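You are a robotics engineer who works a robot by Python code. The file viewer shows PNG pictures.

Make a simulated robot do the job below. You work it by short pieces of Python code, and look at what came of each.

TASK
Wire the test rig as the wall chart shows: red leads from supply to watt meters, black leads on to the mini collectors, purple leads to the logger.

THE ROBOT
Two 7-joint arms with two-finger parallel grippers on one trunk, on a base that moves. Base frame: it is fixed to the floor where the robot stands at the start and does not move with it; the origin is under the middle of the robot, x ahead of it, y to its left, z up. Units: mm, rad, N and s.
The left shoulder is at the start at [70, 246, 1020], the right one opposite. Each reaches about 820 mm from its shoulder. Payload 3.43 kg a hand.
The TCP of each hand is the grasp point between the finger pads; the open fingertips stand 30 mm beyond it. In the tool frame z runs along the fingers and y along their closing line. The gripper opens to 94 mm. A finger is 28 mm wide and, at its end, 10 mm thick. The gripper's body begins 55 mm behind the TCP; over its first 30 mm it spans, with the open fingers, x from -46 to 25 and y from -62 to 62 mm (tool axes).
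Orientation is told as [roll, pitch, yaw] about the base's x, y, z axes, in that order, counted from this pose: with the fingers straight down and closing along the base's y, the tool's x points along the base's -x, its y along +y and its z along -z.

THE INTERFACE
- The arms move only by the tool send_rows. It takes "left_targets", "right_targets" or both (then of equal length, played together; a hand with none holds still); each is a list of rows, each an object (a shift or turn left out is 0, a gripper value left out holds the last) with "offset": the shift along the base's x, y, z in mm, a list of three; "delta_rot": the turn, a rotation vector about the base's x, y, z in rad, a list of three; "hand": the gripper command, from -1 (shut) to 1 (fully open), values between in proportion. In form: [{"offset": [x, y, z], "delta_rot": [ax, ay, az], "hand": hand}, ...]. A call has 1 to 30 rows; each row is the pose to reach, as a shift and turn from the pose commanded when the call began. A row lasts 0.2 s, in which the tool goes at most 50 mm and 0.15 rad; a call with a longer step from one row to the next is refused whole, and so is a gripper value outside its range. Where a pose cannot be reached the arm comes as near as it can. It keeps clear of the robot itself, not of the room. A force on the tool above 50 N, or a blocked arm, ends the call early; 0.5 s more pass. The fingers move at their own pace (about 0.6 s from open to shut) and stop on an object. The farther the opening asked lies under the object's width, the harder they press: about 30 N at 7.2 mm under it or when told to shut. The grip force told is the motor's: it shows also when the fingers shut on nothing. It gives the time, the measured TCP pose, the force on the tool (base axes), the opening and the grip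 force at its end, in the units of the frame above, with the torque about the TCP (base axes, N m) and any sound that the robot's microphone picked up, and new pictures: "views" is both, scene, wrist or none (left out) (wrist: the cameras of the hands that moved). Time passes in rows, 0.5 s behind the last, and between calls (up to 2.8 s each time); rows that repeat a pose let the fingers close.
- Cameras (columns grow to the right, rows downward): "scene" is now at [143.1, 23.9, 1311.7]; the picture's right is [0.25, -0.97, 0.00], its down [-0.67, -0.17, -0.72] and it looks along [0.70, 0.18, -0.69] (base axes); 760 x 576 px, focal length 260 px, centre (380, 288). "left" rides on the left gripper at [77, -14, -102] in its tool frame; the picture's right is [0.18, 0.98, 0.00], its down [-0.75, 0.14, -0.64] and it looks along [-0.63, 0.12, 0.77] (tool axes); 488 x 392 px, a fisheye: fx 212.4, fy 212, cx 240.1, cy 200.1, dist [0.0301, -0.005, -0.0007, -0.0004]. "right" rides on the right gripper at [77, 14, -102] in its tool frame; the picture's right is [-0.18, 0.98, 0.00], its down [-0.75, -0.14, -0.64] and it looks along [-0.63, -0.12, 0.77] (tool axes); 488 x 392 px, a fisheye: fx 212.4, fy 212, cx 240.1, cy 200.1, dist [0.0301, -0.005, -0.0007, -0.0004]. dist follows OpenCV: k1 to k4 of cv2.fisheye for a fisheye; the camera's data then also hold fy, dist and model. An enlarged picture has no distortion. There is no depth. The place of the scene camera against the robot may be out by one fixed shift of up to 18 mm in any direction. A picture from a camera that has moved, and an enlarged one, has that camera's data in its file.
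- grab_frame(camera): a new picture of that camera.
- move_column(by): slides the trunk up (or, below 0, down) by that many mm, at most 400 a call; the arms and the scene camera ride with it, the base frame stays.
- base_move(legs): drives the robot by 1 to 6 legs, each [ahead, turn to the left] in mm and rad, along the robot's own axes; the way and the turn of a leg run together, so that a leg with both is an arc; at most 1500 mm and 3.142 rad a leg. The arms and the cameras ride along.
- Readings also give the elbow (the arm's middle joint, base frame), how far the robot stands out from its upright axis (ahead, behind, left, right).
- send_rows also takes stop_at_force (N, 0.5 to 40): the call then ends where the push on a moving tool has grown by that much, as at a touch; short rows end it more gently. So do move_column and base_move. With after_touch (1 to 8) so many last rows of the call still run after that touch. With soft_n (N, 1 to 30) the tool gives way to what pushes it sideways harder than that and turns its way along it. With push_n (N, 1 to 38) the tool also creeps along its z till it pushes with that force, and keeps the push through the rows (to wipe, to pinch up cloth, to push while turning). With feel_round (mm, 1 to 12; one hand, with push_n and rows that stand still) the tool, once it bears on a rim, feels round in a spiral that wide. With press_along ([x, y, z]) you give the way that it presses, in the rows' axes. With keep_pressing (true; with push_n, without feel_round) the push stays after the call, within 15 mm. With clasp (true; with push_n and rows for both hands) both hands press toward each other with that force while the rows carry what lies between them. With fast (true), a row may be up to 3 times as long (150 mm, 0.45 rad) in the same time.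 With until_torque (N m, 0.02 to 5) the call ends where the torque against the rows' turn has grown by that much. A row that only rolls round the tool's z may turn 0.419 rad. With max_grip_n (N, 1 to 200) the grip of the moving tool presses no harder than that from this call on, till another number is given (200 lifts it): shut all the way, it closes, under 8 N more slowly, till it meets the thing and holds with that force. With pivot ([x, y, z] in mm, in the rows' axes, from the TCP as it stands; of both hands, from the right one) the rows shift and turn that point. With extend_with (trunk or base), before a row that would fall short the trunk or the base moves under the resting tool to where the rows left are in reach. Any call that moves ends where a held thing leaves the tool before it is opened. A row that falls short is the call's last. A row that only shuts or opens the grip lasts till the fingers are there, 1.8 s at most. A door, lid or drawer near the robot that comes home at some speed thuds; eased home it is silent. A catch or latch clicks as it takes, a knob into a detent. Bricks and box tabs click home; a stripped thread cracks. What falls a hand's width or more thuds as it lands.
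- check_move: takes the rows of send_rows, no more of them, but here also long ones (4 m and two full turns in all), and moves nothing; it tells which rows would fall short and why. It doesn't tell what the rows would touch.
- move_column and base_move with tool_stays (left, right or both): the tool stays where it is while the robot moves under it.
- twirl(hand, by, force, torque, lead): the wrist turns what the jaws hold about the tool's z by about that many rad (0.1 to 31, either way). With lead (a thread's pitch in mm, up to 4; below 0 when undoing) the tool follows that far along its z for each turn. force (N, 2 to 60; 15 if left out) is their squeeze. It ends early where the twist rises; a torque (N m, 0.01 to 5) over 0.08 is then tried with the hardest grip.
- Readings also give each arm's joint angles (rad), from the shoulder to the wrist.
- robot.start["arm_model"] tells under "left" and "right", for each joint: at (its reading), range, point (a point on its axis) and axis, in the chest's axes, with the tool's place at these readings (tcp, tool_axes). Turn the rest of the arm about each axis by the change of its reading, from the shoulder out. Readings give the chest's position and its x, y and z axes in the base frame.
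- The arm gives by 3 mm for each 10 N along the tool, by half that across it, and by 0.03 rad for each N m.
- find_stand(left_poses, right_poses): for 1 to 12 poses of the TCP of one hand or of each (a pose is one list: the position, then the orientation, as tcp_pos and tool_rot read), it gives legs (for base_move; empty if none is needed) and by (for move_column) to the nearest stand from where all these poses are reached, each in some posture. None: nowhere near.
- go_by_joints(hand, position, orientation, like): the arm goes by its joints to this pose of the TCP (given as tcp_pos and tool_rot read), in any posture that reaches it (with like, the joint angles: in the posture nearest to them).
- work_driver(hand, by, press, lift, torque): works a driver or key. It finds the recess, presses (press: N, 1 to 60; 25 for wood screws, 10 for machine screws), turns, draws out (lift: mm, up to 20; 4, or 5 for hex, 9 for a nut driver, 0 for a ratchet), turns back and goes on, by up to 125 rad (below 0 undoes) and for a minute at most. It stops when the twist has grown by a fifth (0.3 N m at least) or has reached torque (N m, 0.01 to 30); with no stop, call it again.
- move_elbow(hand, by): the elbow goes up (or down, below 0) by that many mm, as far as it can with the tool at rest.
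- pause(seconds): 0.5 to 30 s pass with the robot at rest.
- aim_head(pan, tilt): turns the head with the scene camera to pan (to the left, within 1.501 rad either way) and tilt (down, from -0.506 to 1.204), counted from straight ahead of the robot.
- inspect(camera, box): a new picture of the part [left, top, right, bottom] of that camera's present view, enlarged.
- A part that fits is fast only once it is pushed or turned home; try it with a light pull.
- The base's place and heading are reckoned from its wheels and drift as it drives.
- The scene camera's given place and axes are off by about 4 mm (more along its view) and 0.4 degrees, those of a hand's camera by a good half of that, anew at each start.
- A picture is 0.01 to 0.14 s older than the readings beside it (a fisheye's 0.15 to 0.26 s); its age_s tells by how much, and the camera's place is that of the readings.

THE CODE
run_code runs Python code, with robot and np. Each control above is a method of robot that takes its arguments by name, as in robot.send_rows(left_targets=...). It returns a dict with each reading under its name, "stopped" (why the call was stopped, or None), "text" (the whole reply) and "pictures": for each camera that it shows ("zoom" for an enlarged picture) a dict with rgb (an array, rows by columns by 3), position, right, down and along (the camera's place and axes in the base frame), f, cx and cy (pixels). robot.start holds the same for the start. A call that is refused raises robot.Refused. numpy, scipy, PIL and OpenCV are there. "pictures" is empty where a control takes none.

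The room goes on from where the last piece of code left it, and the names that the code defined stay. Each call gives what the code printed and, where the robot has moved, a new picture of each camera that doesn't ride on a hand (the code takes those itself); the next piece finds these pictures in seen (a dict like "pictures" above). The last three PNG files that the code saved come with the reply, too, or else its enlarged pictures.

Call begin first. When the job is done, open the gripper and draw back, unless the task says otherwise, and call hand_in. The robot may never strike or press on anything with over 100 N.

Request:
begin()

```text
The code runs in /workdir/runs/start0.
clock: 0.0
left_tcp_pos: [433.7, 396.2, 1168.2]
left_tool_rot: [0.001, -0.002, 0.001]
left_wrist_force: [0.6, -0.3, 0.9]
left_moment: [0.01, -0.02, -0.02]
left_grip_width: 94.1
left_finger_force: 0.1
left_joint angles: [2.93, -0.155, -0.639, 1.389, 0.939, -2.051, 0.101]
left_elbow: [155.5, 219.0, 1297.1]
right_tcp_pos: [358.0, 16.7, 1114.1]
right_tool_rot: [0.001, 0.0, -0.001]
right_wrist_force: [0.3, 0.3, 0.5]
right_moment: [-0.01, 0.0, -0.01]
right_grip_width: 94.1
right_finger_force: 0.0
right_joint angles: [2.358, 0.278, 1.562, 1.578, 1.571, 2.185, -2.538]
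right_elbow: [274.6, -295.4, 1222.8]
trunk travel left (down, up): [-600.0, 240.0]
robot x, y, heading: [3.7, 3.0, -0.001]
stands out: [482.0, 272.0, 458.0, 356.0]
chest position: [0.4, 0.4, 1020.3]
chest axes: [[1.0, 0.0, -0.0001], [0.0, 1.0, -0.0001], [0.0001, 0.0001, 1.0]]
head pan, tilt: [0.251, 0.766]
at 0 s; pictures: scene
```

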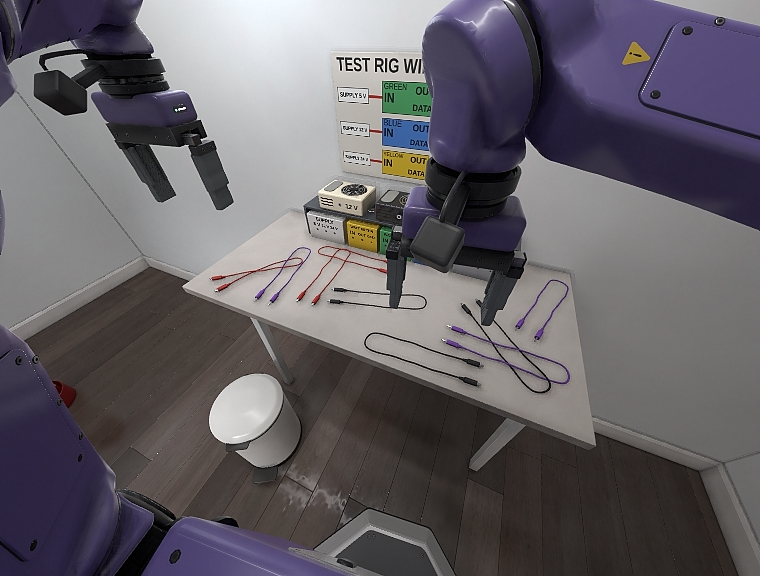

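```python
import json
print(robot.start.keys())
for k,v in robot.start.items():
    if k not in ('pictures','text'): print(k, v)
from PIL import Image
def save(p,name):
    Image.fromarray(p['rgb']).save(name)
for c in ('left','right'):
    r=robot.grab_frame(camera=c)
    p=r['pictures'][c]
    print({k:v for k,v in p.items() if k!='rgb'})
    save(p,c+'.png')
```

```text
dict_keys(['stopped', 'text', 'clock', 'left_tcp_pos', 'left_tool_rot', 'left_wrist_force', 'left_moment', 'left_grip_width', 'left_finger_force', 'left_joint angles', 'left_elbow', 'right_tcp_pos', 'right_tool_rot', 'right_wrist_force', 'right_moment', 'right_grip_width', 'right_finger_force', 'right_joint angles', 'right_elbow', 'trunk travel left (down, up)', 'robot x, y, heading', 'stands out', 'chest position', 'chest axes', 'head pan, tilt', 'pictures', 'arm_model'])
stopped None
clock 0.0
left_tcp_pos [433.7, 396.2, 1168.2]
left_tool_rot [0.001, -0.002, 0.001]
left_wrist_force [0.6, -0.3, 0.9]
left_moment [0.01, -0.02, -0.02]
left_grip_width 94.1
left_finger_force 0.1
left_joint angles [2.93, -0.155, -0.639, 1.389, 0.939, -2.051, 0.101]
left_elbow [155.5, 219.0, 1297.1]
right_tcp_pos [358.0, 16.7, 1114.1]
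right_tool_rot [0.001, 0.0, -0.001]
right_wrist_force [0.3, 0.3, 0.5]
right_moment [-0.01, 0.0, -0.01]
right_grip_width 94.1
right_finger_force 0.0
right_joint angles [2.358, 0.278, 1.562, 1.578, 1.571, 2.185, -2.538]
right_elbow [274.6, -295.4, 1222.8]
trunk travel left (down, up) [-600.0, 240.0]
robot x, y, heading [3.7, 3.0, -0.001]
stands out [482.0, 272.0, 458.0, 356.0]
chest position [0.4, 0.4, 1020.3]
chest axes [[1.0, 0.0, -0.0001], [0.0, 1.0, -0.0001], [0.0001, 0.0001, 1.0]]
head pan, tilt [0.251, 0.766]
arm_model {'left': {'at': [2.93058, -0.15446, -0.63792, 1.38911, 0.93881, -2.05024, 0.10193], 'range': [[-1.15192, 2.96706], [-0.40143, 2.56563], [-2.56563, 2.56563], [0.03491, 2.51327], [-2.86234, 2.86234], [-2.86234, 2.86234], [-3.00197, 3.00197]], 'point': [[69.9, 177.0, 0.1], [69.9, 246.2, 0.1], [87.9, 232.8, 84.0], [153.7, 219.1, 277.5], [244.1, 270.4, 316.5], [432.6, 395.7, 338.7], [432.7, 395.7, 283.7]], 'axis': [[0.0, -1.0, -0.0001], [-0.9778, 0.0, 0.2094], [-0.2069, 0.154, -0.9662], [-0.5565, 0.7937, 0.2457], [-0.8288, -0.551, -0.0973], [-0.0893, -0.8617, 0.4995], [-0.0015, -0.0006, 1.0]], 'slides': [False, False, False, False, False, False, False], 'tcp': [432.9, 395.8, 148.7], 'tool_axes': [[-1.0, 0.0004, -0.0015], [0.0004, 1.0, 0.0006], [0.0015, 0.0006, -1.0]]}, 'right': {'at': [2.35724, 0.27838, 1.56207, 1.57848, 1.5708, 2.18568, -2.53788], 'range': [[-1.15192, 2.96706], [-0.40143, 2.56563], [-2.56563, 2.56563], [0.03491, 2.51327], [-2.86234, 2.86234], [-2.86234, 2.86234], [-3.00197, 3.00197]], 'point': [[69.9, -177.2, 0.1], [69.9, -246.4, 0.1], [128.9, -270.2, 59.2], [272.4, -297.4, 202.7], [313.5, -202.2, 242.6], [357.8, 16.9, 284.2], [357.8, 17.0, 229.2]], 'axis': [[0.0, -1.0, -0.0001], [0.708, 0.0001, -0.7062], [0.6791, -0.2748, 0.6807], [-0.7063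, 0.0083, 0.7079], [0.195, 0.9635, 0.1832], [-0.4918, 0.7135, -0.499], [-0.0008, 0.0011, -1.0]], 'slides': [False, False, False, False, False, False, False], 'tcp': [357.7, 17.1, 94.2], 'tool_axes': [[-1.0, 0.0003, 0.0008], [0.0003, 1.0, 0.0011], [-0.0008, 0.0011, -1.0]]}}
{'position': array([ 356.4,  381.3, 1270.4]), 'right': array([-0.1836,  0.983 ,  0.0013]), 'down': array([0.7524, 0.1398, 0.6437]), 'along': array([ 0.6326,  0.1191, -0.7653]), 'f': 212.4, 'cx': 240.1, 'cy': 200.1, 'fy': 212.0, 'dist': array([ 0.0301, -0.005 , -0.0007, -0.0004]), 'model': 'fisheye', 'age_s': 0.187}
{'position': array([ 281.8,   32.2, 1215.2]), 'right': array([1.848e-01, 9.828e-01, 3.000e-04]), 'down': array([ 0.754 , -0.142 ,  0.6413]), 'along': array([ 0.6303, -0.1183, -0.7674]), 'f': 212.4, 'cx': 240.1, 'cy': 200.1, 'fy': 212.0, 'dist': array([ 0.0301, -0.005 , -0.0007, -0.0004]), 'model': 'fisheye', 'age_s': 0.204}
at 0 s; pictures: left.png, right.png
```

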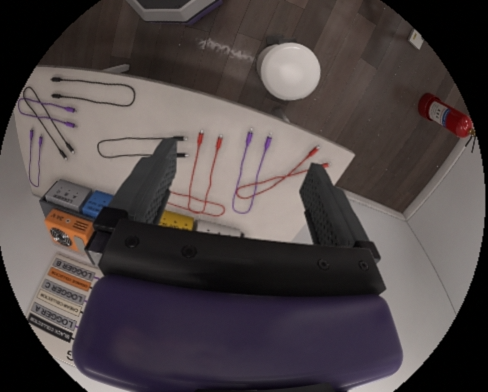

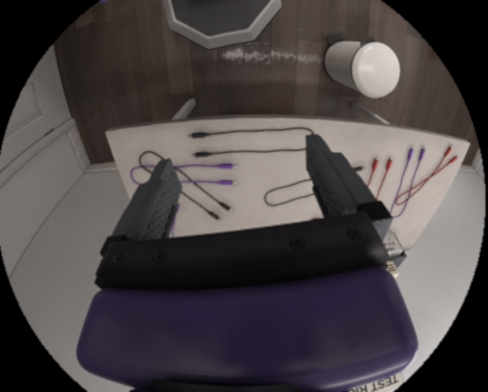

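```python
rows=[{"offset":[0,-40*i,0]} for i in range(1,11)]
print(robot.check_move(right_targets=rows)['text'])
r=robot.send_rows(right_targets=rows)
print(r['text'])
r=robot.aim_head(pan=0.0,tilt=0.6)
print(r['text'])
```

```text
right hand would fall short: row 6, 7, 8, 9, 10 (row 6: joint 7 at its end (1 is at the shoulder); short by 8.0 mm and 0.035 rad; another posture of the arm reaches the last pose; with extend_with the robot looks for a place from which the rows are in reach)
clock: 2.3
left_tcp_pos: [433.7, 396.2, 1168.2]
left_tool_rot: [0.001, -0.002, 0.001]
left_wrist_force: [-0.5, 0.2, -0.2]
left_moment: [0.0, 0.01, -0.02]
left_grip_width: 94.1
left_finger_force: 0.0
left_joint angles: [2.93, -0.155, -0.639, 1.389, 0.939, -2.049, 0.101]
left_elbow: [153.3, 219.0, 1295.9]
right_tcp_pos: [356.3, -209.9, 1115.0]
right_tool_rot: [0.008, 0.002, -0.009]
right_wrist_force: [0.0, 0.5, -0.2]
right_moment: [0.05, -0.01, 0.01]
right_grip_width: 94.1
right_finger_force: 0.0
right_joint angles: [2.824, 0.887, 1.021, 1.932, 1.613, 2.243, -3.012]
right_elbow: [148.1, -456.7, 1209.6]
right hand out of reach, approached as far as the arm can: row 6 (row 6: joint 7 at its end (1 is at the shoulder); short by 13.0 mm and 0.017 rad)
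right joints allow a turn about the tool's z of: [5.934, 0.0]
trunk travel left (down, up): [-600.0, 240.0]
robot x, y, heading: [3.7, 3.0, -0.001]
stands out: [482.0, 272.0, 458.0, 532.0]
chest position: [0.3, 0.3, 1020.6]
chest axes: [[1.0, 0.0, 0.0], [0.0, 1.0, -0.0001], [0.0, 0.0001, 1.0]]
head pan, tilt: [0.251, 0.766]
clock: 3.5
left_tcp_pos: [433.7, 396.2, 1168.1]
left_tool_rot: [0.001, -0.002, 0.001]
left_wrist_force: [-0.7, 0.5, 0.7]
left_moment: [-0.02, 0.02, -0.01]
left_grip_width: 94.1
left_finger_force: 0.0
left_joint angles: [2.93, -0.155, -0.639, 1.389, 0.939, -2.049, 0.101]
left_elbow: [153.3, 219.0, 1295.9]
right_tcp_pos: [356.4, -209.8, 1115.0]
right_tool_rot: [0.008, 0.0, -0.009]
right_wrist_force: [-0.3, 0.2, 0.3]
right_moment: [0.0, 0.01, -0.02]
right_grip_width: 94.1
right_finger_force: 0.1
right_joint angles: [2.824, 0.887, 1.021, 1.932, 1.613, 2.243, -3.011]
right_elbow: [148.1, -456.7, 1209.6]
trunk travel left (down, up): [-600.0, 240.0]
robot x, y, heading: [3.7, 3.0, -0.001]
stands out: [482.0, 272.0, 458.0, 532.0]
chest position: [0.4, 0.3, 1020.6]
chest axes: [[1.0, 0.0, -0.0001], [0.0, 1.0, 0.0], [0.0001, 0.0, 1.0]]
head pan, tilt: [0.0, 0.6]
at 3 s; pictures: scene
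```

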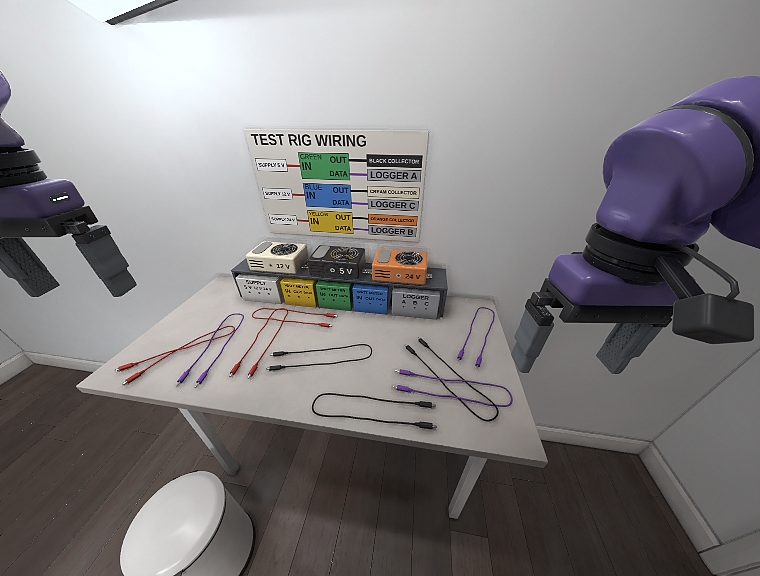

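```python
def zoom(cam,box,name):
    r=robot.inspect(camera=cam,box=box)
    p=r['pictures']['zoom']
    save(p,name)
    return p
z1=zoom('scene',[235,120,445,250],'z1.png')
z2=zoom('scene',[225,230,455,330],'z2.png')
z3=zoom('scene',[90,290,530,450],'z3.png')
for z in (z1,z2,z3): print({k:(v if k!='rgb' else v.shape) for k,v in z.items()})
print({k:(v if k!='rgb' else v.shape) for k,v in seen['scene'].items()})
```

```text
{'position': array([ 154.3,    0. , 1328.8]), 'right': array([ 0., -1.,  0.]), 'down': array([-0.5646,  0.    , -0.8254]), 'along': array([ 0.8254,  0.    , -0.5646]), 'f': 941.2, 'cx': 524.8, 'cy': 660.8, 'age_s': 0.083, 'rgb': (576, 760, 3)}
{'position': array([ 154.3,    0. , 1328.8]), 'right': array([ 0., -1.,  0.]), 'down': array([-0.5646,  0.    , -0.8254]), 'along': array([ 0.8254,  0.    , -0.5646]), 'f': 859.4, 'cx': 512.2, 'cy': 314.4, 'age_s': 0.083, 'rgb': (576, 760, 3)}
{'position': array([ 154.3,    0. , 1328.8]), 'right': array([ 0., -1.,  0.]), 'down': array([-0.5646,  0.    , -0.8254]), 'along': array([ 0.8254,  0.    , -0.5646]), 'f': 449.2, 'cx': 500.9, 'cy': 146.4, 'age_s': 0.083, 'rgb': (576, 760, 3)}
{'position': array([ 154.3,    0. , 1328.8]), 'right': array([ 0., -1.,  0.]), 'down': array([-0.5646,  0.    , -0.8254]), 'along': array([ 0.8254,  0.    , -0.5646]), 'f': 260.1, 'cx': 380.0, 'cy': 288.0, 'age_s': 0.083, 'rgb': (576, 760, 3)}
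at 3 s; pictures: z1.png, z2.png, z3.png
```

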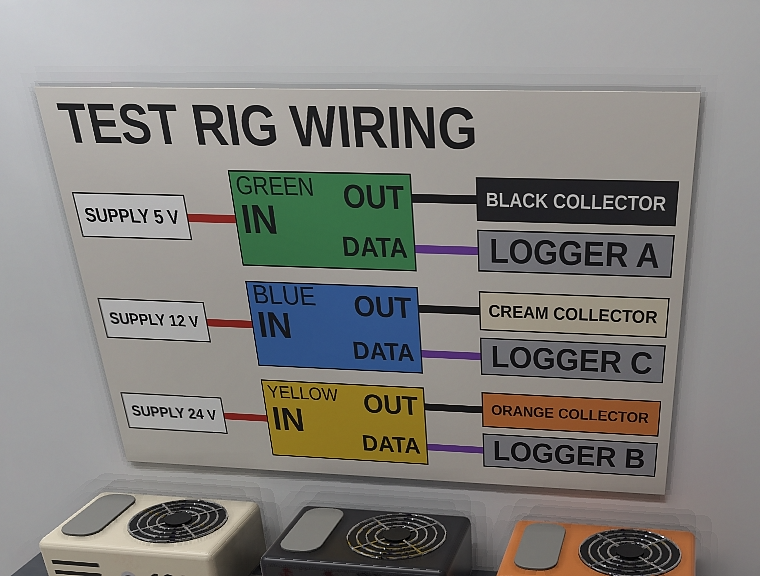

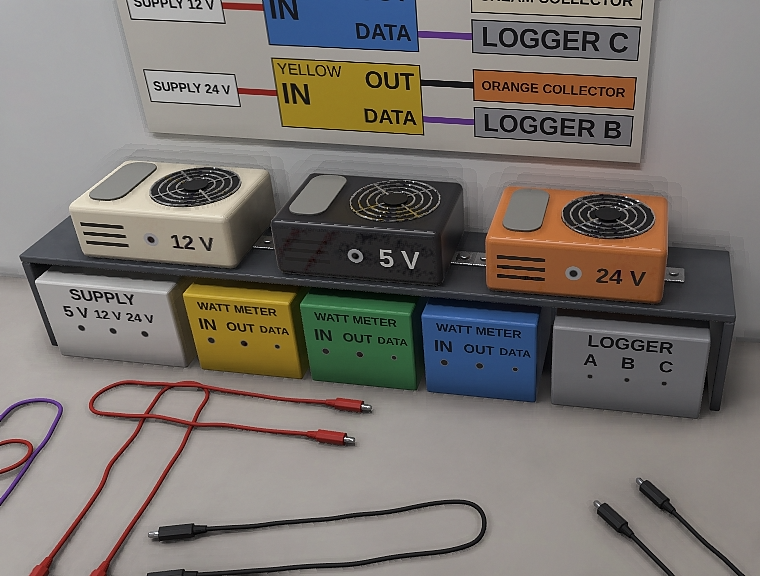

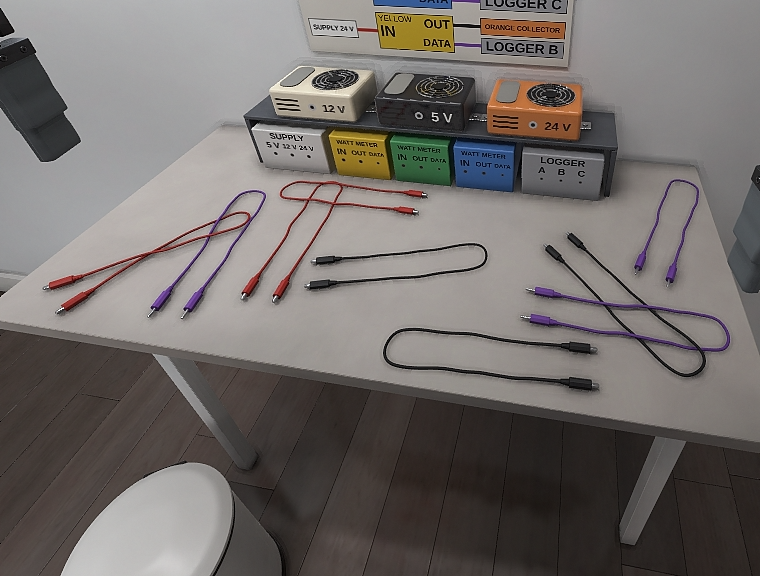

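```python
z1=zoom('scene',[105,320,275,400],'z1.png')
z2=zoom('scene',[380,330,500,440],'z2.png')
z3=zoom('scene',[230,260,350,330],'z3.png')
```

```text
at 3 s; pictures: z1.png, z2.png, z3.png
```

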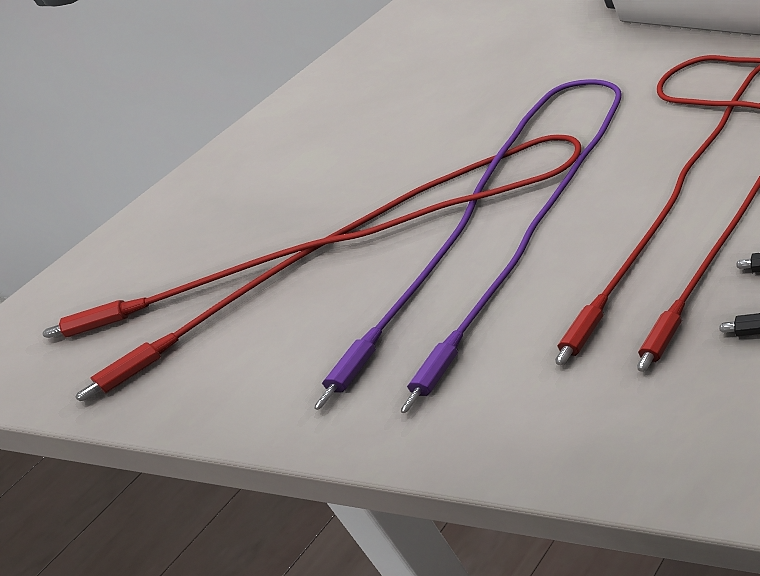

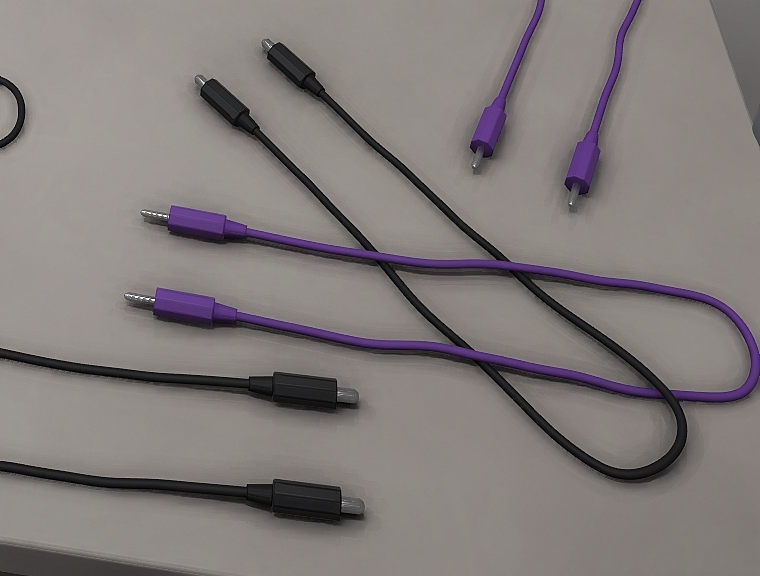

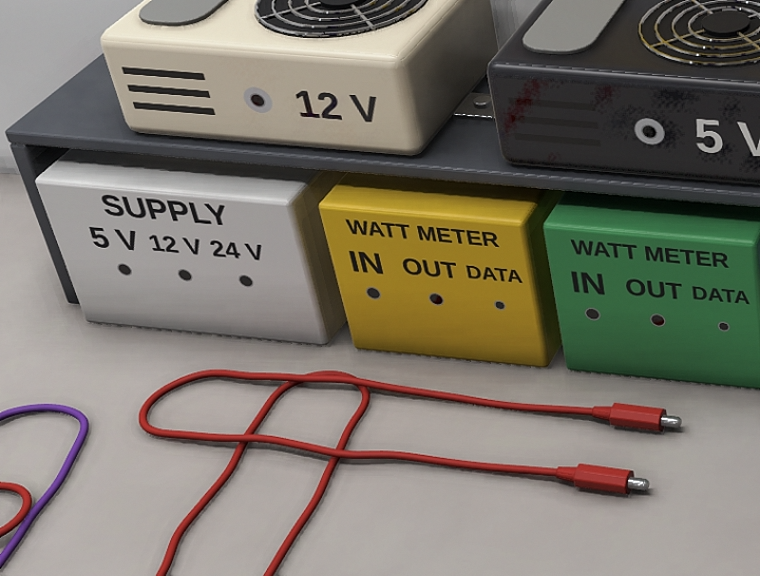

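```python
import cv2
from scipy.spatial.transform import Rotation as Rot
def ray(p,u,v):
    if p.get('model')=='fisheye':
        K=np.array([[p['f'],0,p['cx']],[0,p['fy'],p['cy']],[0,0,1.]])
        x=(u-p['cx'])/p['f']; y=(v-p['cy'])/p['fy']
        td=np.hypot(x,y); th=td; k=p['dist']
        for _ in range(20):
            th=td/(1+k[0]*th**2+k[1]*th**4+k[2]*th**6+k[3]*th**8)
        s=np.sin(th)/max(td,1e-9)
        d=x*s*np.array(p['right'])+y*s*np.array(p['down'])+np.cos(th)*np.array(p['along'])
    else:
        d=(u-p['cx'])/p['f']*np.array(p['right'])+(v-p['cy'])/p.get('fy',p['f'])*np.array(p['down'])+np.array(p['along'])
    return np.array(p['position'],float), d/np.linalg.norm(d)
def proj(p,X):
    d=np.array(X,float)-p['position']
    x,y,z=d@p['right'],d@p['down'],d@p['along']
    if p.get('model')=='fisheye':
        r=np.hypot(x,y); th=np.arctan2(r,z); k=p['dist']
        td=th*(1+k[0]*th**2+k[1]*th**4+k[2]*th**6+k[3]*th**8)
        return np.array([p['cx']+p['f']*td*x/r,p['cy']+p['fy']*td*y/r])
    return np.array([p['cx']+p['f']*x/z,p['cy']+p.get('fy',p['f'])*y/z])
def tri(rays):
    A=np.zeros((3,3));b=np.zeros(3)
    for o,d in rays:
        M=np.eye(3)-np.outer(d,d);A+=M;b+=M@o
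    X=np.linalg.solve(A,b)
    return X,[float(np.linalg.norm(np.cross(X-o,d))) for o,d in rays]
def onz(p,u,v,z):
    o,d=ray(p,u,v); return o+d*(z-o[2])/d[2]
def onplane(p,u,v,P,n):
    o,d=ray(p,u,v); return o+d*((np.array(P)-o)@n)/(d@n)
np.set_printoptions(precision=2,suppress=True,linewidth=150)
A0=robot.grab_frame(camera='scene')['pictures']['scene']
A1=zoom('scene',[225,230,455,330],'a1.png')
r=robot.move_column(by=220)
print(r['text'])
r=robot.aim_head(pan=0,tilt=0.8)
B0=r['pictures']['scene']
B1=zoom('scene',[245,215,445,335],'b1.png')
```

```text
clock: 6.6
left_tcp_pos: [432.7, 395.5, 1388.1]
left_tool_rot: [0.001, -0.002, 0.001]
left_wrist_force: [-0.9, -0.3, 0.1]
left_moment: [0.0, -0.01, 0.01]
left_grip_width: 94.1
left_finger_force: 0.1
left_joint angles: [2.932, -0.154, -0.635, 1.391, 0.935, -2.047, 0.103]
left_elbow: [156.0, 219.7, 1515.5]
right_tcp_pos: [357.7, -209.6, 1334.5]
right_tool_rot: [0.008, 0.0, -0.009]
right_wrist_force: [-0.1, -0.4, 0.4]
right_moment: [0.0, 0.0, 0.0]
right_grip_width: 94.1
right_finger_force: 0.1
right_joint angles: [2.831, 0.881, 1.011, 1.93, 1.621, 2.236, -3.011]
right_elbow: [145.9, -455.5, 1431.2]
trunk travel left (down, up): [-820.0, 20.0]
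robot x, y, heading: [3.7, 3.0, -0.001]
stands out: [482.0, 272.0, 458.0, 531.0]
chest position: [-0.0, -0.3, 1239.1]
chest axes: [[1.0, 0.0, -0.0002], [0.0, 1.0, 0.0001], [0.0002, -0.0001, 1.0]]
head pan, tilt: [0.0, 0.6]
at 8 s; pictures: scene, a1.png, b1.png
```

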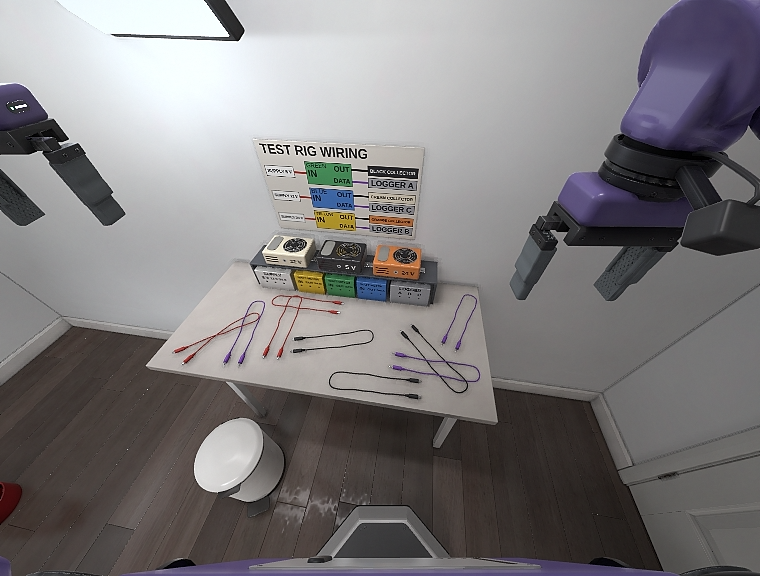

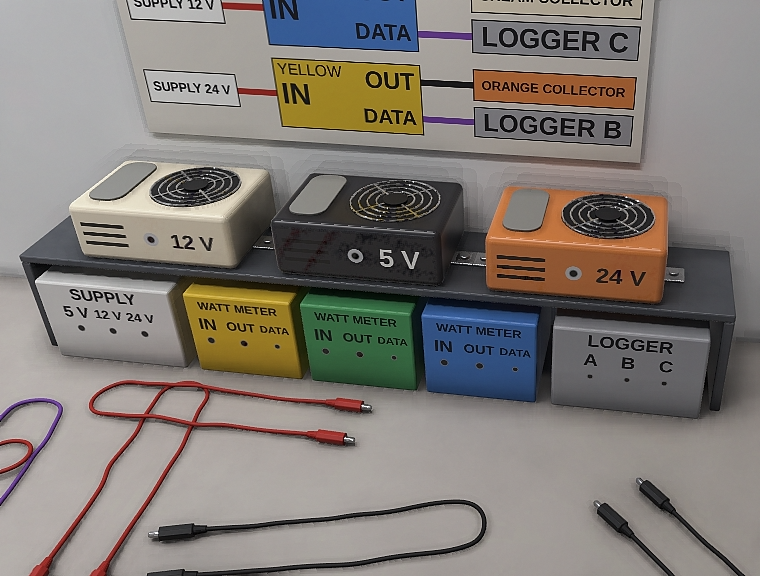

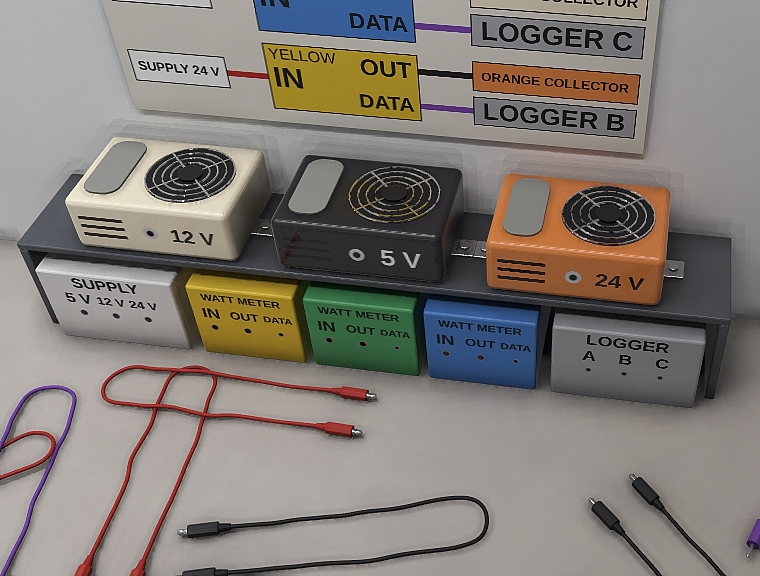

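```python
pts={'S5':((81.5,327.5),(84,312)),'S24':((144,334),(148.5,319)),'Yin':((211,340.5),(215,327)),'Gin':((325,351),(329,339.5)),'Bin':((444,362.5),(446,353)),'LA':((590,376.5),(588,370)),'LC':((665,384),(660,378)),
'cream':((150.5,239.5),(150,233)),'black':((355,255.5),(357,255)),'orange':((573,273),(572.5,277)),
'redtip':((371,409),(377,398)),'blacktip':((149,535),(179,531)),'bt2':((638,480),(630,477))}
for k,(a,b) in pts.items():
    print(k,*tri([ray(A1,*a),ray(B1,*b)]))
for k,(a,b) in {'FL':((76,385),(146,365)),'FR':((547,461),(497,421)),'BR':((494,298),(478,287)),'BL':((222,273),(236,259)),'bin':((172,522),(228,453)),'chartTL':((245,128),(252,139)),'chartTR':((430,130),(423,148))}.items():
    print(k,*tri([ray(A0,*a),ray(B0,*b)]))
```

```text
S5 [854.66 430.39 833.67] [0.5635924480570941, 0.5635924480573049]
S24 [845.1  364.06 832.84] [0.17033736926226997, 0.1703373692622683]
Yin [833.95 294.92 832.89] [0.19509205113891578, 0.1950920511389372]
Gin [815.75 179.74 833.77] [0.0608630876433458, 0.06086308764323179]
Bin [797.62  64.38 833.78] [0.0667481533025699, 0.0667481533025425]
LA [772.6  -71.2  836.88] [0.14199540177342979, 0.14199540177343487]
LC [ 764.03 -138.71  835.06] [0.3208893240615523, 0.32088932406168263]
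cream [862.17 340.91 930.  ] [0.24288978773101985, 0.2428897877313075]
black [826.47 142.23 933.62] [0.06193615925646354, 0.06193615925640301]
orange [797.56 -53.35 932.83] [0.02636008650905531, 0.02636008650904185]
redtip [767.42 131.6  802.34] [0.37153572126103385, 0.37153572126104273]
blacktip [620.55 289.45 796.84] [0.10891144995278688, 0.10891144995267653]
bt2 [ 668.58 -104.75  809.54] [0.29273613418793254, 0.2927361341880458]
FL [527.24 710.12 798.9 ] [0.5480571934580802, 0.5480571934581493]
FR [ 368.4  -305.8   798.54] [0.12945422835529907, 0.12945422835533524]
BR [ 831.44 -369.89  826.16] [0.5324565988359055, 0.5324565988356754]
BL [1035.18  629.26  796.5 ] [4.553103186399321, 4.553103186399205]
bin [380.24 570.   397.22] [0.31373118445846043, 0.31373118445849507]
chartTL [ 978.49  367.59 1288.8 ] [2.569737637010135, 2.569737637010172]
chartTR [ 901.02 -119.33 1288.59] [3.486656711343563, 3.4866567113435827]
at 8 s; pictures: none, as the robot has not moved
```

```python
import time
from PIL import ImageDraw
def projN(p,X):
    d=X-p['position']
    x,y,z=d@p['right'],d@p['down'],d@p['along']
    if p.get('model')=='fisheye':
        r=np.hypot(x,y)+1e-9; th=np.arctan2(r,z); k=p['dist']
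        td=th*(1+k[0]*th**2+k[1]*th**4+k[2]*th**6+k[3]*th**8)
        return p['cx']+p['f']*td*x/r,p['cy']+p['fy']*td*y/r
    return p['cx']+p['f']*x/z,p['cy']+p.get('fy',p['f'])*y/z
def topmap(ps,z,x0,x1,y0,y1,s,name,grid=100):
    H=int((x1-x0)*s);W=int((y1-y0)*s)
    xs=x1-np.arange(H)/s; ys=y1-np.arange(W)/s
    X=np.stack([np.repeat(xs[:,None],W,1),np.repeat(ys[None],H,0),np.full((H,W),z)],-1)
    out=np.zeros((H,W,3),np.uint8)
    for p in ps:
        u,v=projN(p,X)
        im=cv2.remap(p['rgb'],u.astype(np.float32),v.astype(np.float32),cv2.INTER_LINEAR)
        m=(u>=0)&(v>=0)&(u<p['rgb'].shape[1]-1)&(v<p['rgb'].shape[0]-1)
        out[m]=im[m]
    I=Image.fromarray(out);D=ImageDraw.Draw(I,'RGBA')
    for x in range(int(np.ceil(x0/grid))*grid,int(x1),grid):
        D.line([(0,(x1-x)*s),(W,(x1-x)*s)],fill=(0,200,255,70));D.text((2,(x1-x)*s),str(x),fill=(0,255,255,255))
    for y in range(int(np.ceil(y0/grid))*grid,int(y1),grid):
        D.line([((y1-y)*s,0),((y1-y)*s,H)],fill=(0,200,255,70));D.text(((y1-y)*s+2,2),str(y),fill=(0,120,255,255))
    I.save(name);return out
za=zoom('scene',[140,260,340,410],'t.png');zb=zoom('scene',[310,280,510,430],'t.png')
topmap([B0,za,zb],800,330,950,-400,750,1.1,'map.png')
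topmap([B0],250,0,700,-500,900,0.7,'map2.png')
zf=zoom('scene',[490,180,690,330],'f.png')
```

```text
at 8 s; pictures: map.png, map2.png, f.png
```

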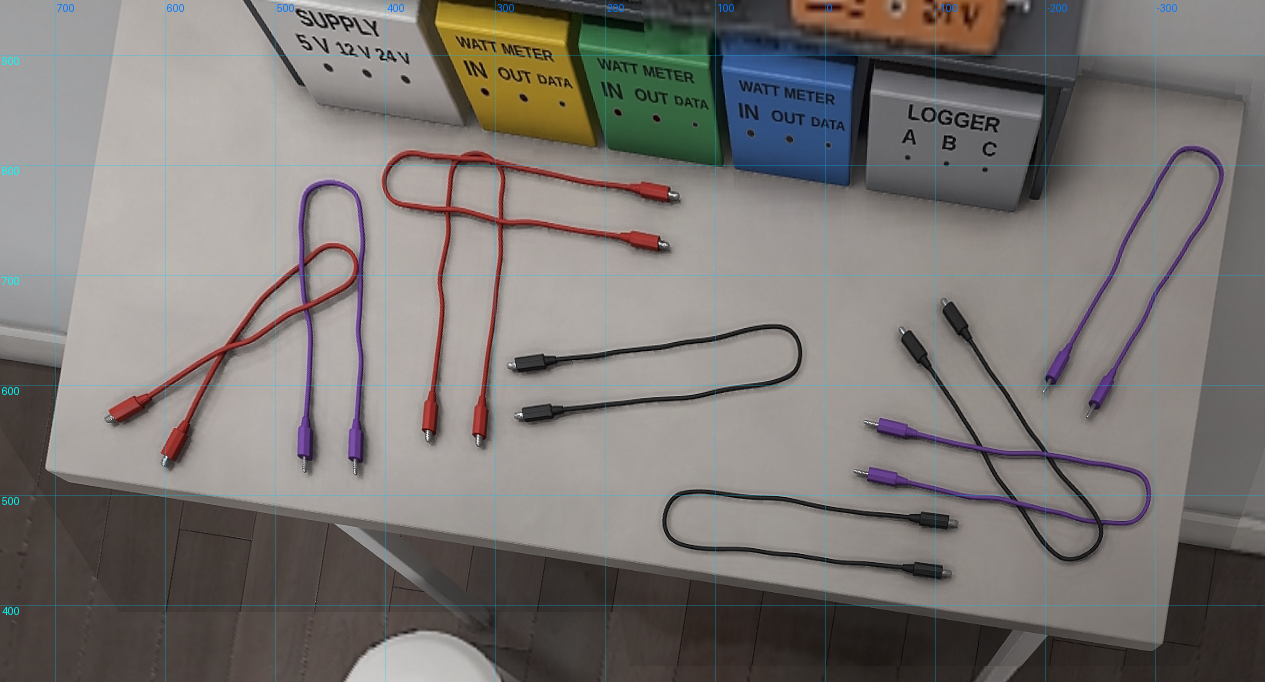

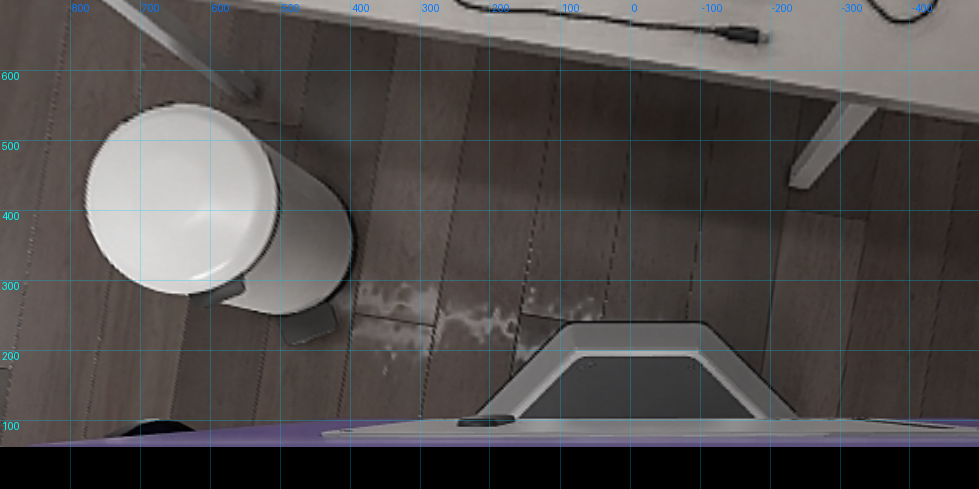

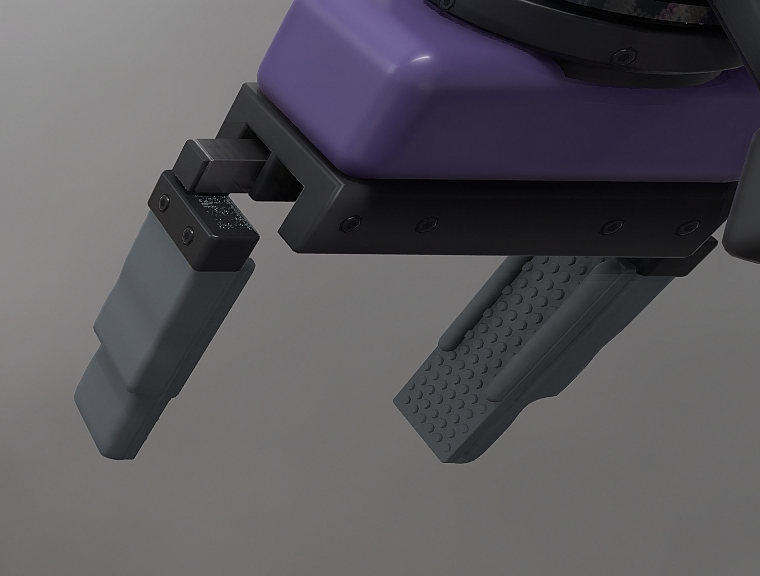

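```python
AM=robot.start['arm_model']
R0=np.diag([-1.,1.,-1.])
def rpy2R(rpy): return Rot.from_euler('xyz',rpy).as_matrix()@R0
def R2rpy(R): return Rot.from_matrix(R@R0.T).as_euler('xyz')
def rotm(a,t):
    K=np.array([[0,-a[2],a[1]],[a[2],0,-a[0]],[-a[1],a[0],0]]); return np.eye(3)+np.sin(t)*K+(1-np.cos(t))*K@K
_M={}
for h in AM:
    m=AM[h]; ax=np.array(m['axis']); ax/=np.linalg.norm(ax,axis=1)[:,None]
    U,_,Vt=np.linalg.svd(np.array(m['tool_axes']).T)
    _M[h]=dict(at=np.array(m['at']),pt=np.array(m['point']),ax=ax,tcp=np.array(m['tcp']),R=U@Vt,rg=np.array(m['range']))
def fk(h,q):
    m=_M[h];R=np.eye(3);t=np.zeros(3);P=[];A=[]
    for i in range(7):
        P.append(R@m['pt'][i]+t);A.append(R@m['ax'][i])
        Ri=rotm(m['ax'][i],q[i]-m['at'][i]); t=t+R@(m['pt'][i]-Ri@m['pt'][i]); R=R@Ri
    return R@m['tcp']+t,R@m['R'],np.array(P),np.array(A)
def ik(h,p,R,q0,it=60,center=0.05):
    m=_M[h];q=np.array(q0,float);lo=m['rg'][:,0]+0.03;hi=m['rg'][:,1]-0.03
    for k in range(it):
        t,Rt,P,A=fk(h,q)
        e=np.r_[(p-t)/300,Rot.from_matrix(R@Rt.T).as_rotvec()]
        J=np.vstack([np.cross(A,t-P).T/300,A.T])
        Jp=J.T@np.linalg.inv(J@J.T+1e-3*np.eye(6))
        s=(q-(lo+hi)/2)/((hi-lo)/2)
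        dq=Jp@e
        if k<it-12: dq+=(np.eye(7)-Jp@J)@(-center*4*s**5)
        mx=np.abs(dq).max()
        if mx>0.4: dq*=0.4/mx
        q=np.clip(q+dq,lo,hi)
    t,Rt,P,A=fk(h,q)
    err=np.linalg.norm(p-t)+300*np.linalg.norm(Rot.from_matrix(R@Rt.T).as_rotvec())
    marg=np.min(np.minimum(q-m['rg'][:,0],m['rg'][:,1]-q))
    return q,err,marg,P
def Rgrasp(yaw,a):
    n=np.array([np.cos(yaw),np.sin(yaw),0]);up=np.array([0,0,1.])
    z=np.sin(a)*n-np.cos(a)*up; x=np.cos(a)*n+np.sin(a)*up
    return np.stack([x,np.cross(z,x),z],1)
rng=np.random.default_rng(0)
def ikall(h,p,R,n=12):
    m=_M[h];out=[]
    for i in range(n):
        q0=rng.uniform(m['rg'][:,0],m['rg'][:,1])*0.7
        q,e,mg,P=ik(h,p,R,q0)
        if e<2: out.append((mg,q,P))
    out.sort(key=lambda x:-x[0]);return out
print(fk('right',r['right_joint angles'])[0]+r['chest position'],r['right_tcp_pos'])
# chest frame: panel at x~640, sockets z = 833-chest
for cz in (1020,1120):
  for h,y in (('left',330),('left',0),('left',-150),('right',100),('right',-250)):
    o=ikall(h,np.array([610,y,860-cz]),Rgrasp(0,np.radians(52)),8)
    print(cz,h,y,[(round(a,2),b,c[3]) for a,b,c in o[:1]])
```

```text
[ 357.42 -208.86 1333.45] [357.5, -209.6, 1335.0]
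1020 left 330 [(np.float64(0.57), array([ 1.81,  1.26,  1.18,  1.95, -2.11, -0.9 , -1.83]), array([185.1 , 512.99,  16.24]))]
1020 left 0 [(np.float64(0.74), array([ 1.35,  0.34,  1.69,  1.67, -0.02,  1.69,  0.85]), array([346.56, 315.53, -57.82]))]
1020 left -150 [(np.float64(0.19), array([ 1.69, -0.21,  1.3 ,  1.14,  0.44,  1.46,  1.17]), array([346.47, 158.71,  23.73]))]
1020 right 100 [(np.float64(0.41), array([ 1.41,  0.01,  1.63,  1.36, -0.  ,  1.68,  0.9 ]), array([ 356.1 , -219.27,  -44.77]))]
1020 right -250 [(np.float64(0.53), array([2.17, 0.93, 0.75, 1.98, 0.5 , 0.9 , 1.28]), array([ 239.24, -465.78,   88.7 ]))]
1120 left 330 [(np.float64(0.66), array([1.39, 1.2 , 1.37, 1.85, 0.28, 0.79, 1.05]), array([197.87, 505.93, -29.43]))]
1120 left 0 [(np.float64(0.6), array([1.67, 0.2 , 1.05, 1.58, 0.28, 1.28, 1.49]), array([358.77, 279.07,  13.59]))]
1120 left -150 [(np.float64(0.19), array([ 1.21, -0.21,  1.58,  1.02, -0.11,  1.48,  1.03]), array([329.03, 155.47, -96.46]))]
1120 right 100 [(np.float64(0.38), array([ 1.19, -0.02,  1.6 ,  1.25, -0.15,  1.54,  1.  ]), array([ 338.84, -210.81, -105.09]))]
1120 right -250 [(np.float64(0.63), array([1.93, 0.84, 0.7 , 1.89, 0.18, 0.85, 1.6 ]), array([ 272.77, -448.22,   52.72]))]
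at 8 s; pictures: none, as the robot has not moved
```

```python
plugs={'R1a':(578,636,119),'R1b':(547,591,152),'P1a':(549,473,180),'P1b':(546,426,179),'R2a':(575,359,178),'R2b':(571,314,178),'R3b':(731,164,-100),
'B1a':(620,267,97),'B2a':(477,-99,-97),'B2b':(432,-93,-97),'B3a':(635,-79,30),'P2a':(561,-61,80),'P3a':(617,-211,152),'P3b':(595,-250,152)}
st=np.array([130,130.]);hd=-0.158
Rz=rotm([0,0,1],-hd)
t0=time.time()
for cz in (1120,):
 for k,(x,y,yw) in plugs.items():
    p=Rz@np.array([x-st[0],y-st[1],830-cz])
    for h in ('left','right'):
        o=ikall(h,p,Rgrasp(np.radians(yw)-hd,np.radians(50)),8)
        print(cz,k,p[:2],h,[(round(float(a),2),b,c[3].round(0)) for a,b,c in o[:1]])
print(time.time()-t0)
```

```text
1120 R1a [362.8  570.19] left [(0.7, array([ 2.11,  0.29, -0.36,  1.65, -0.63, -1.07, -0.32]), array([319., 340., 118.]))]
1120 R1a [362.8  570.19] right []
1120 R1b [339.27 520.87] left [(0.83, array([ 2.14,  0.82,  0.08,  1.51, -0.49, -1.83,  0.39]), array([254., 455.,  83.]))]
1120 R1b [339.27 520.87] right []
1120 P1a [359.81 404.65] left [(0.88, array([ 2.09,  0.49, -0.06,  1.49,  0.18, -1.72,  0.52]), array([306., 383., 100.]))]
1120 P1a [359.81 404.65] right []
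1120 P1b [364.24 357.77] left [(0.91, array([ 1.97,  0.84,  0.47,  1.55, -0.14, -1.95,  1.03]), array([268., 452.,  55.]))]
1120 P1b [364.24 357.77] right []
1120 R2a [403.43 296.17] left [(0.91, array([ 1.88,  0.63,  0.54,  1.43, -0.  , -1.95,  1.05]), array([309., 405.,  50.]))]
1120 R2a [403.43 296.17] right []
1120 R2b [406.56 251.1 ] left [(0.75, array([ 1.97,  0.35,  0.31,  1.43,  0.24, -1.79,  0.87]), array([335., 336.,  80.]))]
1120 R2b [406.56 251.1 ] right []
1120 R3b [588.16 128.14] left [(1.03, array([ 1.59,  0.62,  1.01,  1.21, -0.01, -1.03,  1.71]), array([320., 395., -11.]))]
1120 R3b [588.16 128.14] right []
1120 B1a [462.34 212.39] left [(0.52, array([ 1.88,  0.12,  0.64,  1.51, -0.62, -1.97,  0.45]), array([353., 263.,  65.]))]
1120 B1a [462.34 212.39] right [(0.39, array([ 1.12, -0.01,  1.69,  1.1 ,  1.56,  1.05, -1.32]), array([ 332., -213., -123.]))]
1120 B2a [ 378.71 -171.55] left [(0.65, array([ 0.72,  0.25,  1.9 ,  1.78,  0.7 ,  1.07, -0.57]), array([ 266.,  289., -210.]))]
1120 B2a [ 378.71 -171.55] right [(0.49, array([1.93, 0.08, 0.74, 1.91, 1.09, 1.94, 2.5 ]), array([ 349., -251.,   81.]))]
1120 B2b [ 333.33 -172.7 ] left [(0.61, array([1.14, 0.31, 1.44, 1.9 , 0.76, 0.71, 0.02]), array([ 328.,  305., -121.]))]
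1120 B2b [ 333.33 -172.7 ] right [(0.47, array([1.74, 0.25, 0.91, 2.04, 0.74, 2.28, 2.46]), array([ 355., -296.,   31.]))]
1120 B3a [ 531.59 -126.94] left []
1120 B3a [ 531.59 -126.94] right [(0.51, array([ 1.92,  0.77,  0.65,  2.  , -0.05,  0.4 ,  1.67]), array([ 286., -434.,   52.]))]
1120 P2a [ 455.68 -120.81] left []
1120 P2a [ 455.68 -120.81] right [(0.64, array([ 2.07,  0.64,  0.39,  1.87,  0.55, -0.6 ,  1.08]), array([ 293., -409.,   90.]))]
1120 P3a [ 534.59 -260.13] left []
1120 P3a [ 534.59 -260.13] right []
1120 P3b [ 519.  -302.1] left []
1120 P3b [ 519.  -302.1] right [(0.37, array([ 1.56,  0.22,  0.16,  0.51,  0.95, -2.49,  1.16]), array([ 353., -304.,  -31.]))]
3.2488348484039307
at 8 s; pictures: none, as the robot has not moved
```

```python
r=robot.base_move(legs=[[0,0.79],[179,0],[0,-0.948]])
print(r['text'])
r=robot.move_column(by=-110)
r=robot.aim_head(pan=0,tilt=0.85)
print(r['text'])
```

```text
clock: 14.0
left_tcp_pos: [617.2, 446.6, 1388.4]
left_tool_rot: [0.0, -0.003, -0.166]
left_wrist_force: [-0.7, 0.4, -0.7]
left_moment: [-0.03, 0.0, 0.0]
left_grip_width: 94.1
left_finger_force: 0.0
left_joint angles: [2.932, -0.15, -0.634, 1.386, 0.935, -2.053, 0.106]
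left_elbow: [313.1, 318.6, 1517.9]
right_tcp_pos: [444.9, -137.9, 1333.9]
right_tool_rot: [0.009, -0.001, -0.172]
right_wrist_force: [0.2, -0.6, -0.3]
right_moment: [0.0, -0.04, -0.01]
right_grip_width: 94.1
right_finger_force: 0.0
right_joint angles: [2.833, 0.883, 1.011, 1.93, 1.621, 2.236, -3.012]
right_elbow: [194.9, -345.6, 1429.9]
trunk travel left (down, up): [-820.0, 20.0]
robot x, y, heading: [124.4, 126.0, -0.164]
stands out: [482.0, 272.0, 459.0, 530.0]
chest position: [125.4, 126.6, 1239.8]
chest axes: [[0.9866, -0.1629, -0.0001], [0.1629, 0.9866, -0.0005], [0.0002, 0.0004, 1.0]]
head pan, tilt: [0.0, 0.799]
clock: 16.8
left_tcp_pos: [616.9, 447.1, 1278.3]
left_tool_rot: [0.0, -0.003, -0.166]
left_wrist_force: [-0.1, -0.6, 0.0]
left_moment: [0.01, 0.0, -0.01]
left_grip_width: 94.1
left_finger_force: 0.0
left_joint angles: [2.932, -0.152, -0.632, 1.389, 0.932, -2.047, 0.105]
left_elbow: [314.1, 320.7, 1412.6]
right_tcp_pos: [445.1, -137.2, 1223.8]
right_tool_rot: [0.009, -0.001, -0.17]
right_wrist_force: [-0.4, 0.0, -0.7]
right_moment: [0.01, -0.01, 0.01]
right_grip_width: 94.1
right_finger_force: 0.0
right_joint angles: [2.831, 0.885, 1.011, 1.932, 1.62, 2.236, -3.011]
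right_elbow: [200.0, -345.9, 1319.2]
trunk travel left (down, up): [-710.0, 130.0]
robot x, y, heading: [124.4, 126.0, -0.162]
stands out: [483.0, 272.0, 458.0, 531.0]
chest position: [124.5, 126.7, 1131.8]
chest axes: [[0.9867, -0.1624, -0.0002], [0.1624, 0.9867, 0.0], [0.0001, -0.0001, 1.0]]
head pan, tilt: [0.0, 0.852]
at 17 s; pictures: scene
```

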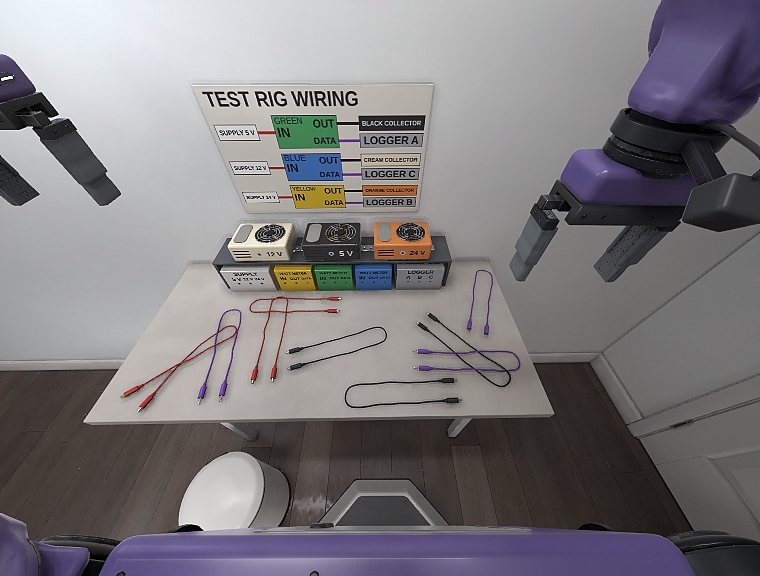

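```python
S={}
def upd(r):
    global S
    for k,v in r.items():
        if k not in('pictures',): S[k]=v
    return r
upd(r)
def pose(h): return np.array(S[h+'_tcp_pos'],float),rpy2R(S[h+'_tool_rot'])
def chest(): return np.array(S['chest position'],float),np.array(S['chest axes'],float).T
def toC(p,R):
    c,Rc=chest(); return Rc.T@(p-c),Rc.T@R
def brief(h):
    print(h,'t',S['clock'],'pos',S[h+'_tcp_pos'],'rot',S[h+'_tool_rot'],'F',S[h+'_wrist_force'],'w',S[h+'_grip_width'],'g',S[h+'_finger_force'],'q',S[h+'_joint angles'],'stop',S['stopped'])
HD=-0.16
def W(f,l,z):  # robot-stand coordinates -> base
    return np.array([124.4+f*np.cos(HD)-l*np.sin(HD),126+f*np.sin(HD)+l*np.cos(HD),z])
def toW(p):
    d=np.array(p[:2])-[124.4,126]
    return np.array([d[0]*np.cos(HD)+d[1]*np.sin(HD),-d[0]*np.sin(HD)+d[1]*np.cos(HD),p[2]])
print(chest())
for h,l in (('left',300),('right',-300)):
    p=W(470,l,1050);R=Rgrasp(HD,np.radians(50))
    o=ikall(h,*toC(p,R),16)
    for a,b,c in o[:8]: print(h,round(a,2),b,c[3])
```

```text
(array([ 124.5,  126.7, 1131.8]), array([[ 0.99,  0.16,  0.  ],
       [-0.16,  0.99, -0.  ],
       [-0.  ,  0.  ,  1.  ]]))
left 0.03 [ 1.53  1.61  1.77  2.48 -1.78 -1.33 -1.76] [ 87.67 536.66   5.15]
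left 0.03 [-0.82  1.52 -2.16  2.48  0.59  1.36  0.61] [ 89.23 536.56  -4.41]
left 0.03 [-0.82  1.52 -2.16  2.48  0.59  1.36  0.61] [ 89.23 536.56  -4.41]
left 0.03 [-0.82  1.52 -2.16  2.48  0.59  1.36  0.61] [ 89.23 536.56  -4.4 ]
left 0.03 [1.8  1.61 1.5  2.48 0.6  1.34 0.63] [ 88.17 536.67   2.19]
left 0.03 [-0.44  1.5  -2.54  2.48  0.57  1.39  0.58] [ 90.67 536.2  -13.05]
right 0.04 [-0.82  1.53 -2.16  2.47  0.6   1.36  0.61] [  91.23 -536.55   -2.5 ]
right 0.04 [1.57 1.6  1.72 2.47 0.61 1.33 0.63] [  90.11 -536.62    4.61]
right 0.04 [1.68 1.6  1.62 2.47 0.61 1.34 0.63] [  90.26 -536.62    3.65]
right 0.04 [1.72 1.6  1.58 2.47 0.61 1.34 0.63] [  90.3  -536.62    3.36]
at 17 s; pictures: none, as the robot has not moved
```

```python
for h,l in (('left',330),('right',-330)):
    p=W(540,l,1000);R=Rgrasp(HD,np.radians(45))
    o=ikall(h,*toC(p,R),16)
    for a,b,c in o[:10]: print(h,round(a,2),b,c[3])
for k in ('S5','LC','cream','orange'):
    a,b=pts[k];print(k,toW(tri([ray(A1,*a),ray(B1,*b)])[0]))
```

```text
left 0.34 [1.63 1.45 1.52 2.17 0.67 1.19 0.57] [134.54 529.97   2.31]
left 0.34 [1.66 1.45 1.49 2.17 0.67 1.19 0.58] [134.53 529.96   3.22]
left 0.34 [1.66 1.45 1.49 2.17 0.67 1.19 0.58] [134.53 529.96   3.33]
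left 0.34 [1.92 1.44 1.21 2.17 0.69 1.16 0.61] [134.53 529.71  12.59]
left 0.31 [2.65 1.3  0.42 2.17 0.79 0.98 0.78] [136.16 521.64  66.81]
left 0.24 [ 2.73 -0.14 -0.32  2.17 -1.17  0.47 -2.24] [211.91 215.74 252.32]
left 0.24 [ 2.73 -0.13 -0.32  2.17 -1.16  0.47 -2.24] [211.61 216.91 252.62]
left 0.24 [-0.92  1.73 -2.25  2.17  0.72  1.11  0.65] [134.67 528.72  26.42]
left 0.22 [ 2.75 -0.08 -0.3   2.17  2.23 -0.41  1.04] [207.61 232.59 256.15]
left 0.11 [ 2.86  0.49 -0.09  2.17  0.69  0.25  1.86] [169.35 384.97 235.81]
right 0.35 [1.27 1.43 1.89 2.17 0.64 1.23 0.53] [ 137.14 -529.26  -10.91]
right 0.35 [2.1  1.42 1.02 2.17 0.71 1.13 0.63] [ 137.05 -528.69   21.55]
right 0.35 [ 1.68  1.44  1.46  2.17 -1.82 -1.18 -1.92] [ 137.06 -529.46    4.37]
right 0.23 [-0.92  1.74 -2.25  2.17  0.72  1.1   0.65] [ 137.14 -528.06   28.23]
right 0.23 [-0.92  1.74 -2.25  2.17  0.72  1.1   0.65] [ 137.14 -528.06   28.23]
right 0.23 [-0.92  1.74 -2.25  2.17  0.72  1.1   0.65] [ 137.14 -528.06   28.23]
right 0.23 [-0.92  1.74 -2.25  2.17  0.72  1.1   0.65] [ 137.14 -528.06   28.23]
right 0.23 [-0.92  1.74 -2.25  2.17  0.72  1.1   0.65] [ 137.14 -528.06   28.23]
S5 [672.44 416.84 833.67]
LC [ 673.63 -159.43  835.06]
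cream [694.1 329.7 930. ]
orange [693.14 -69.81 932.83]
at 17 s; pictures: none, as the robot has not moved
```

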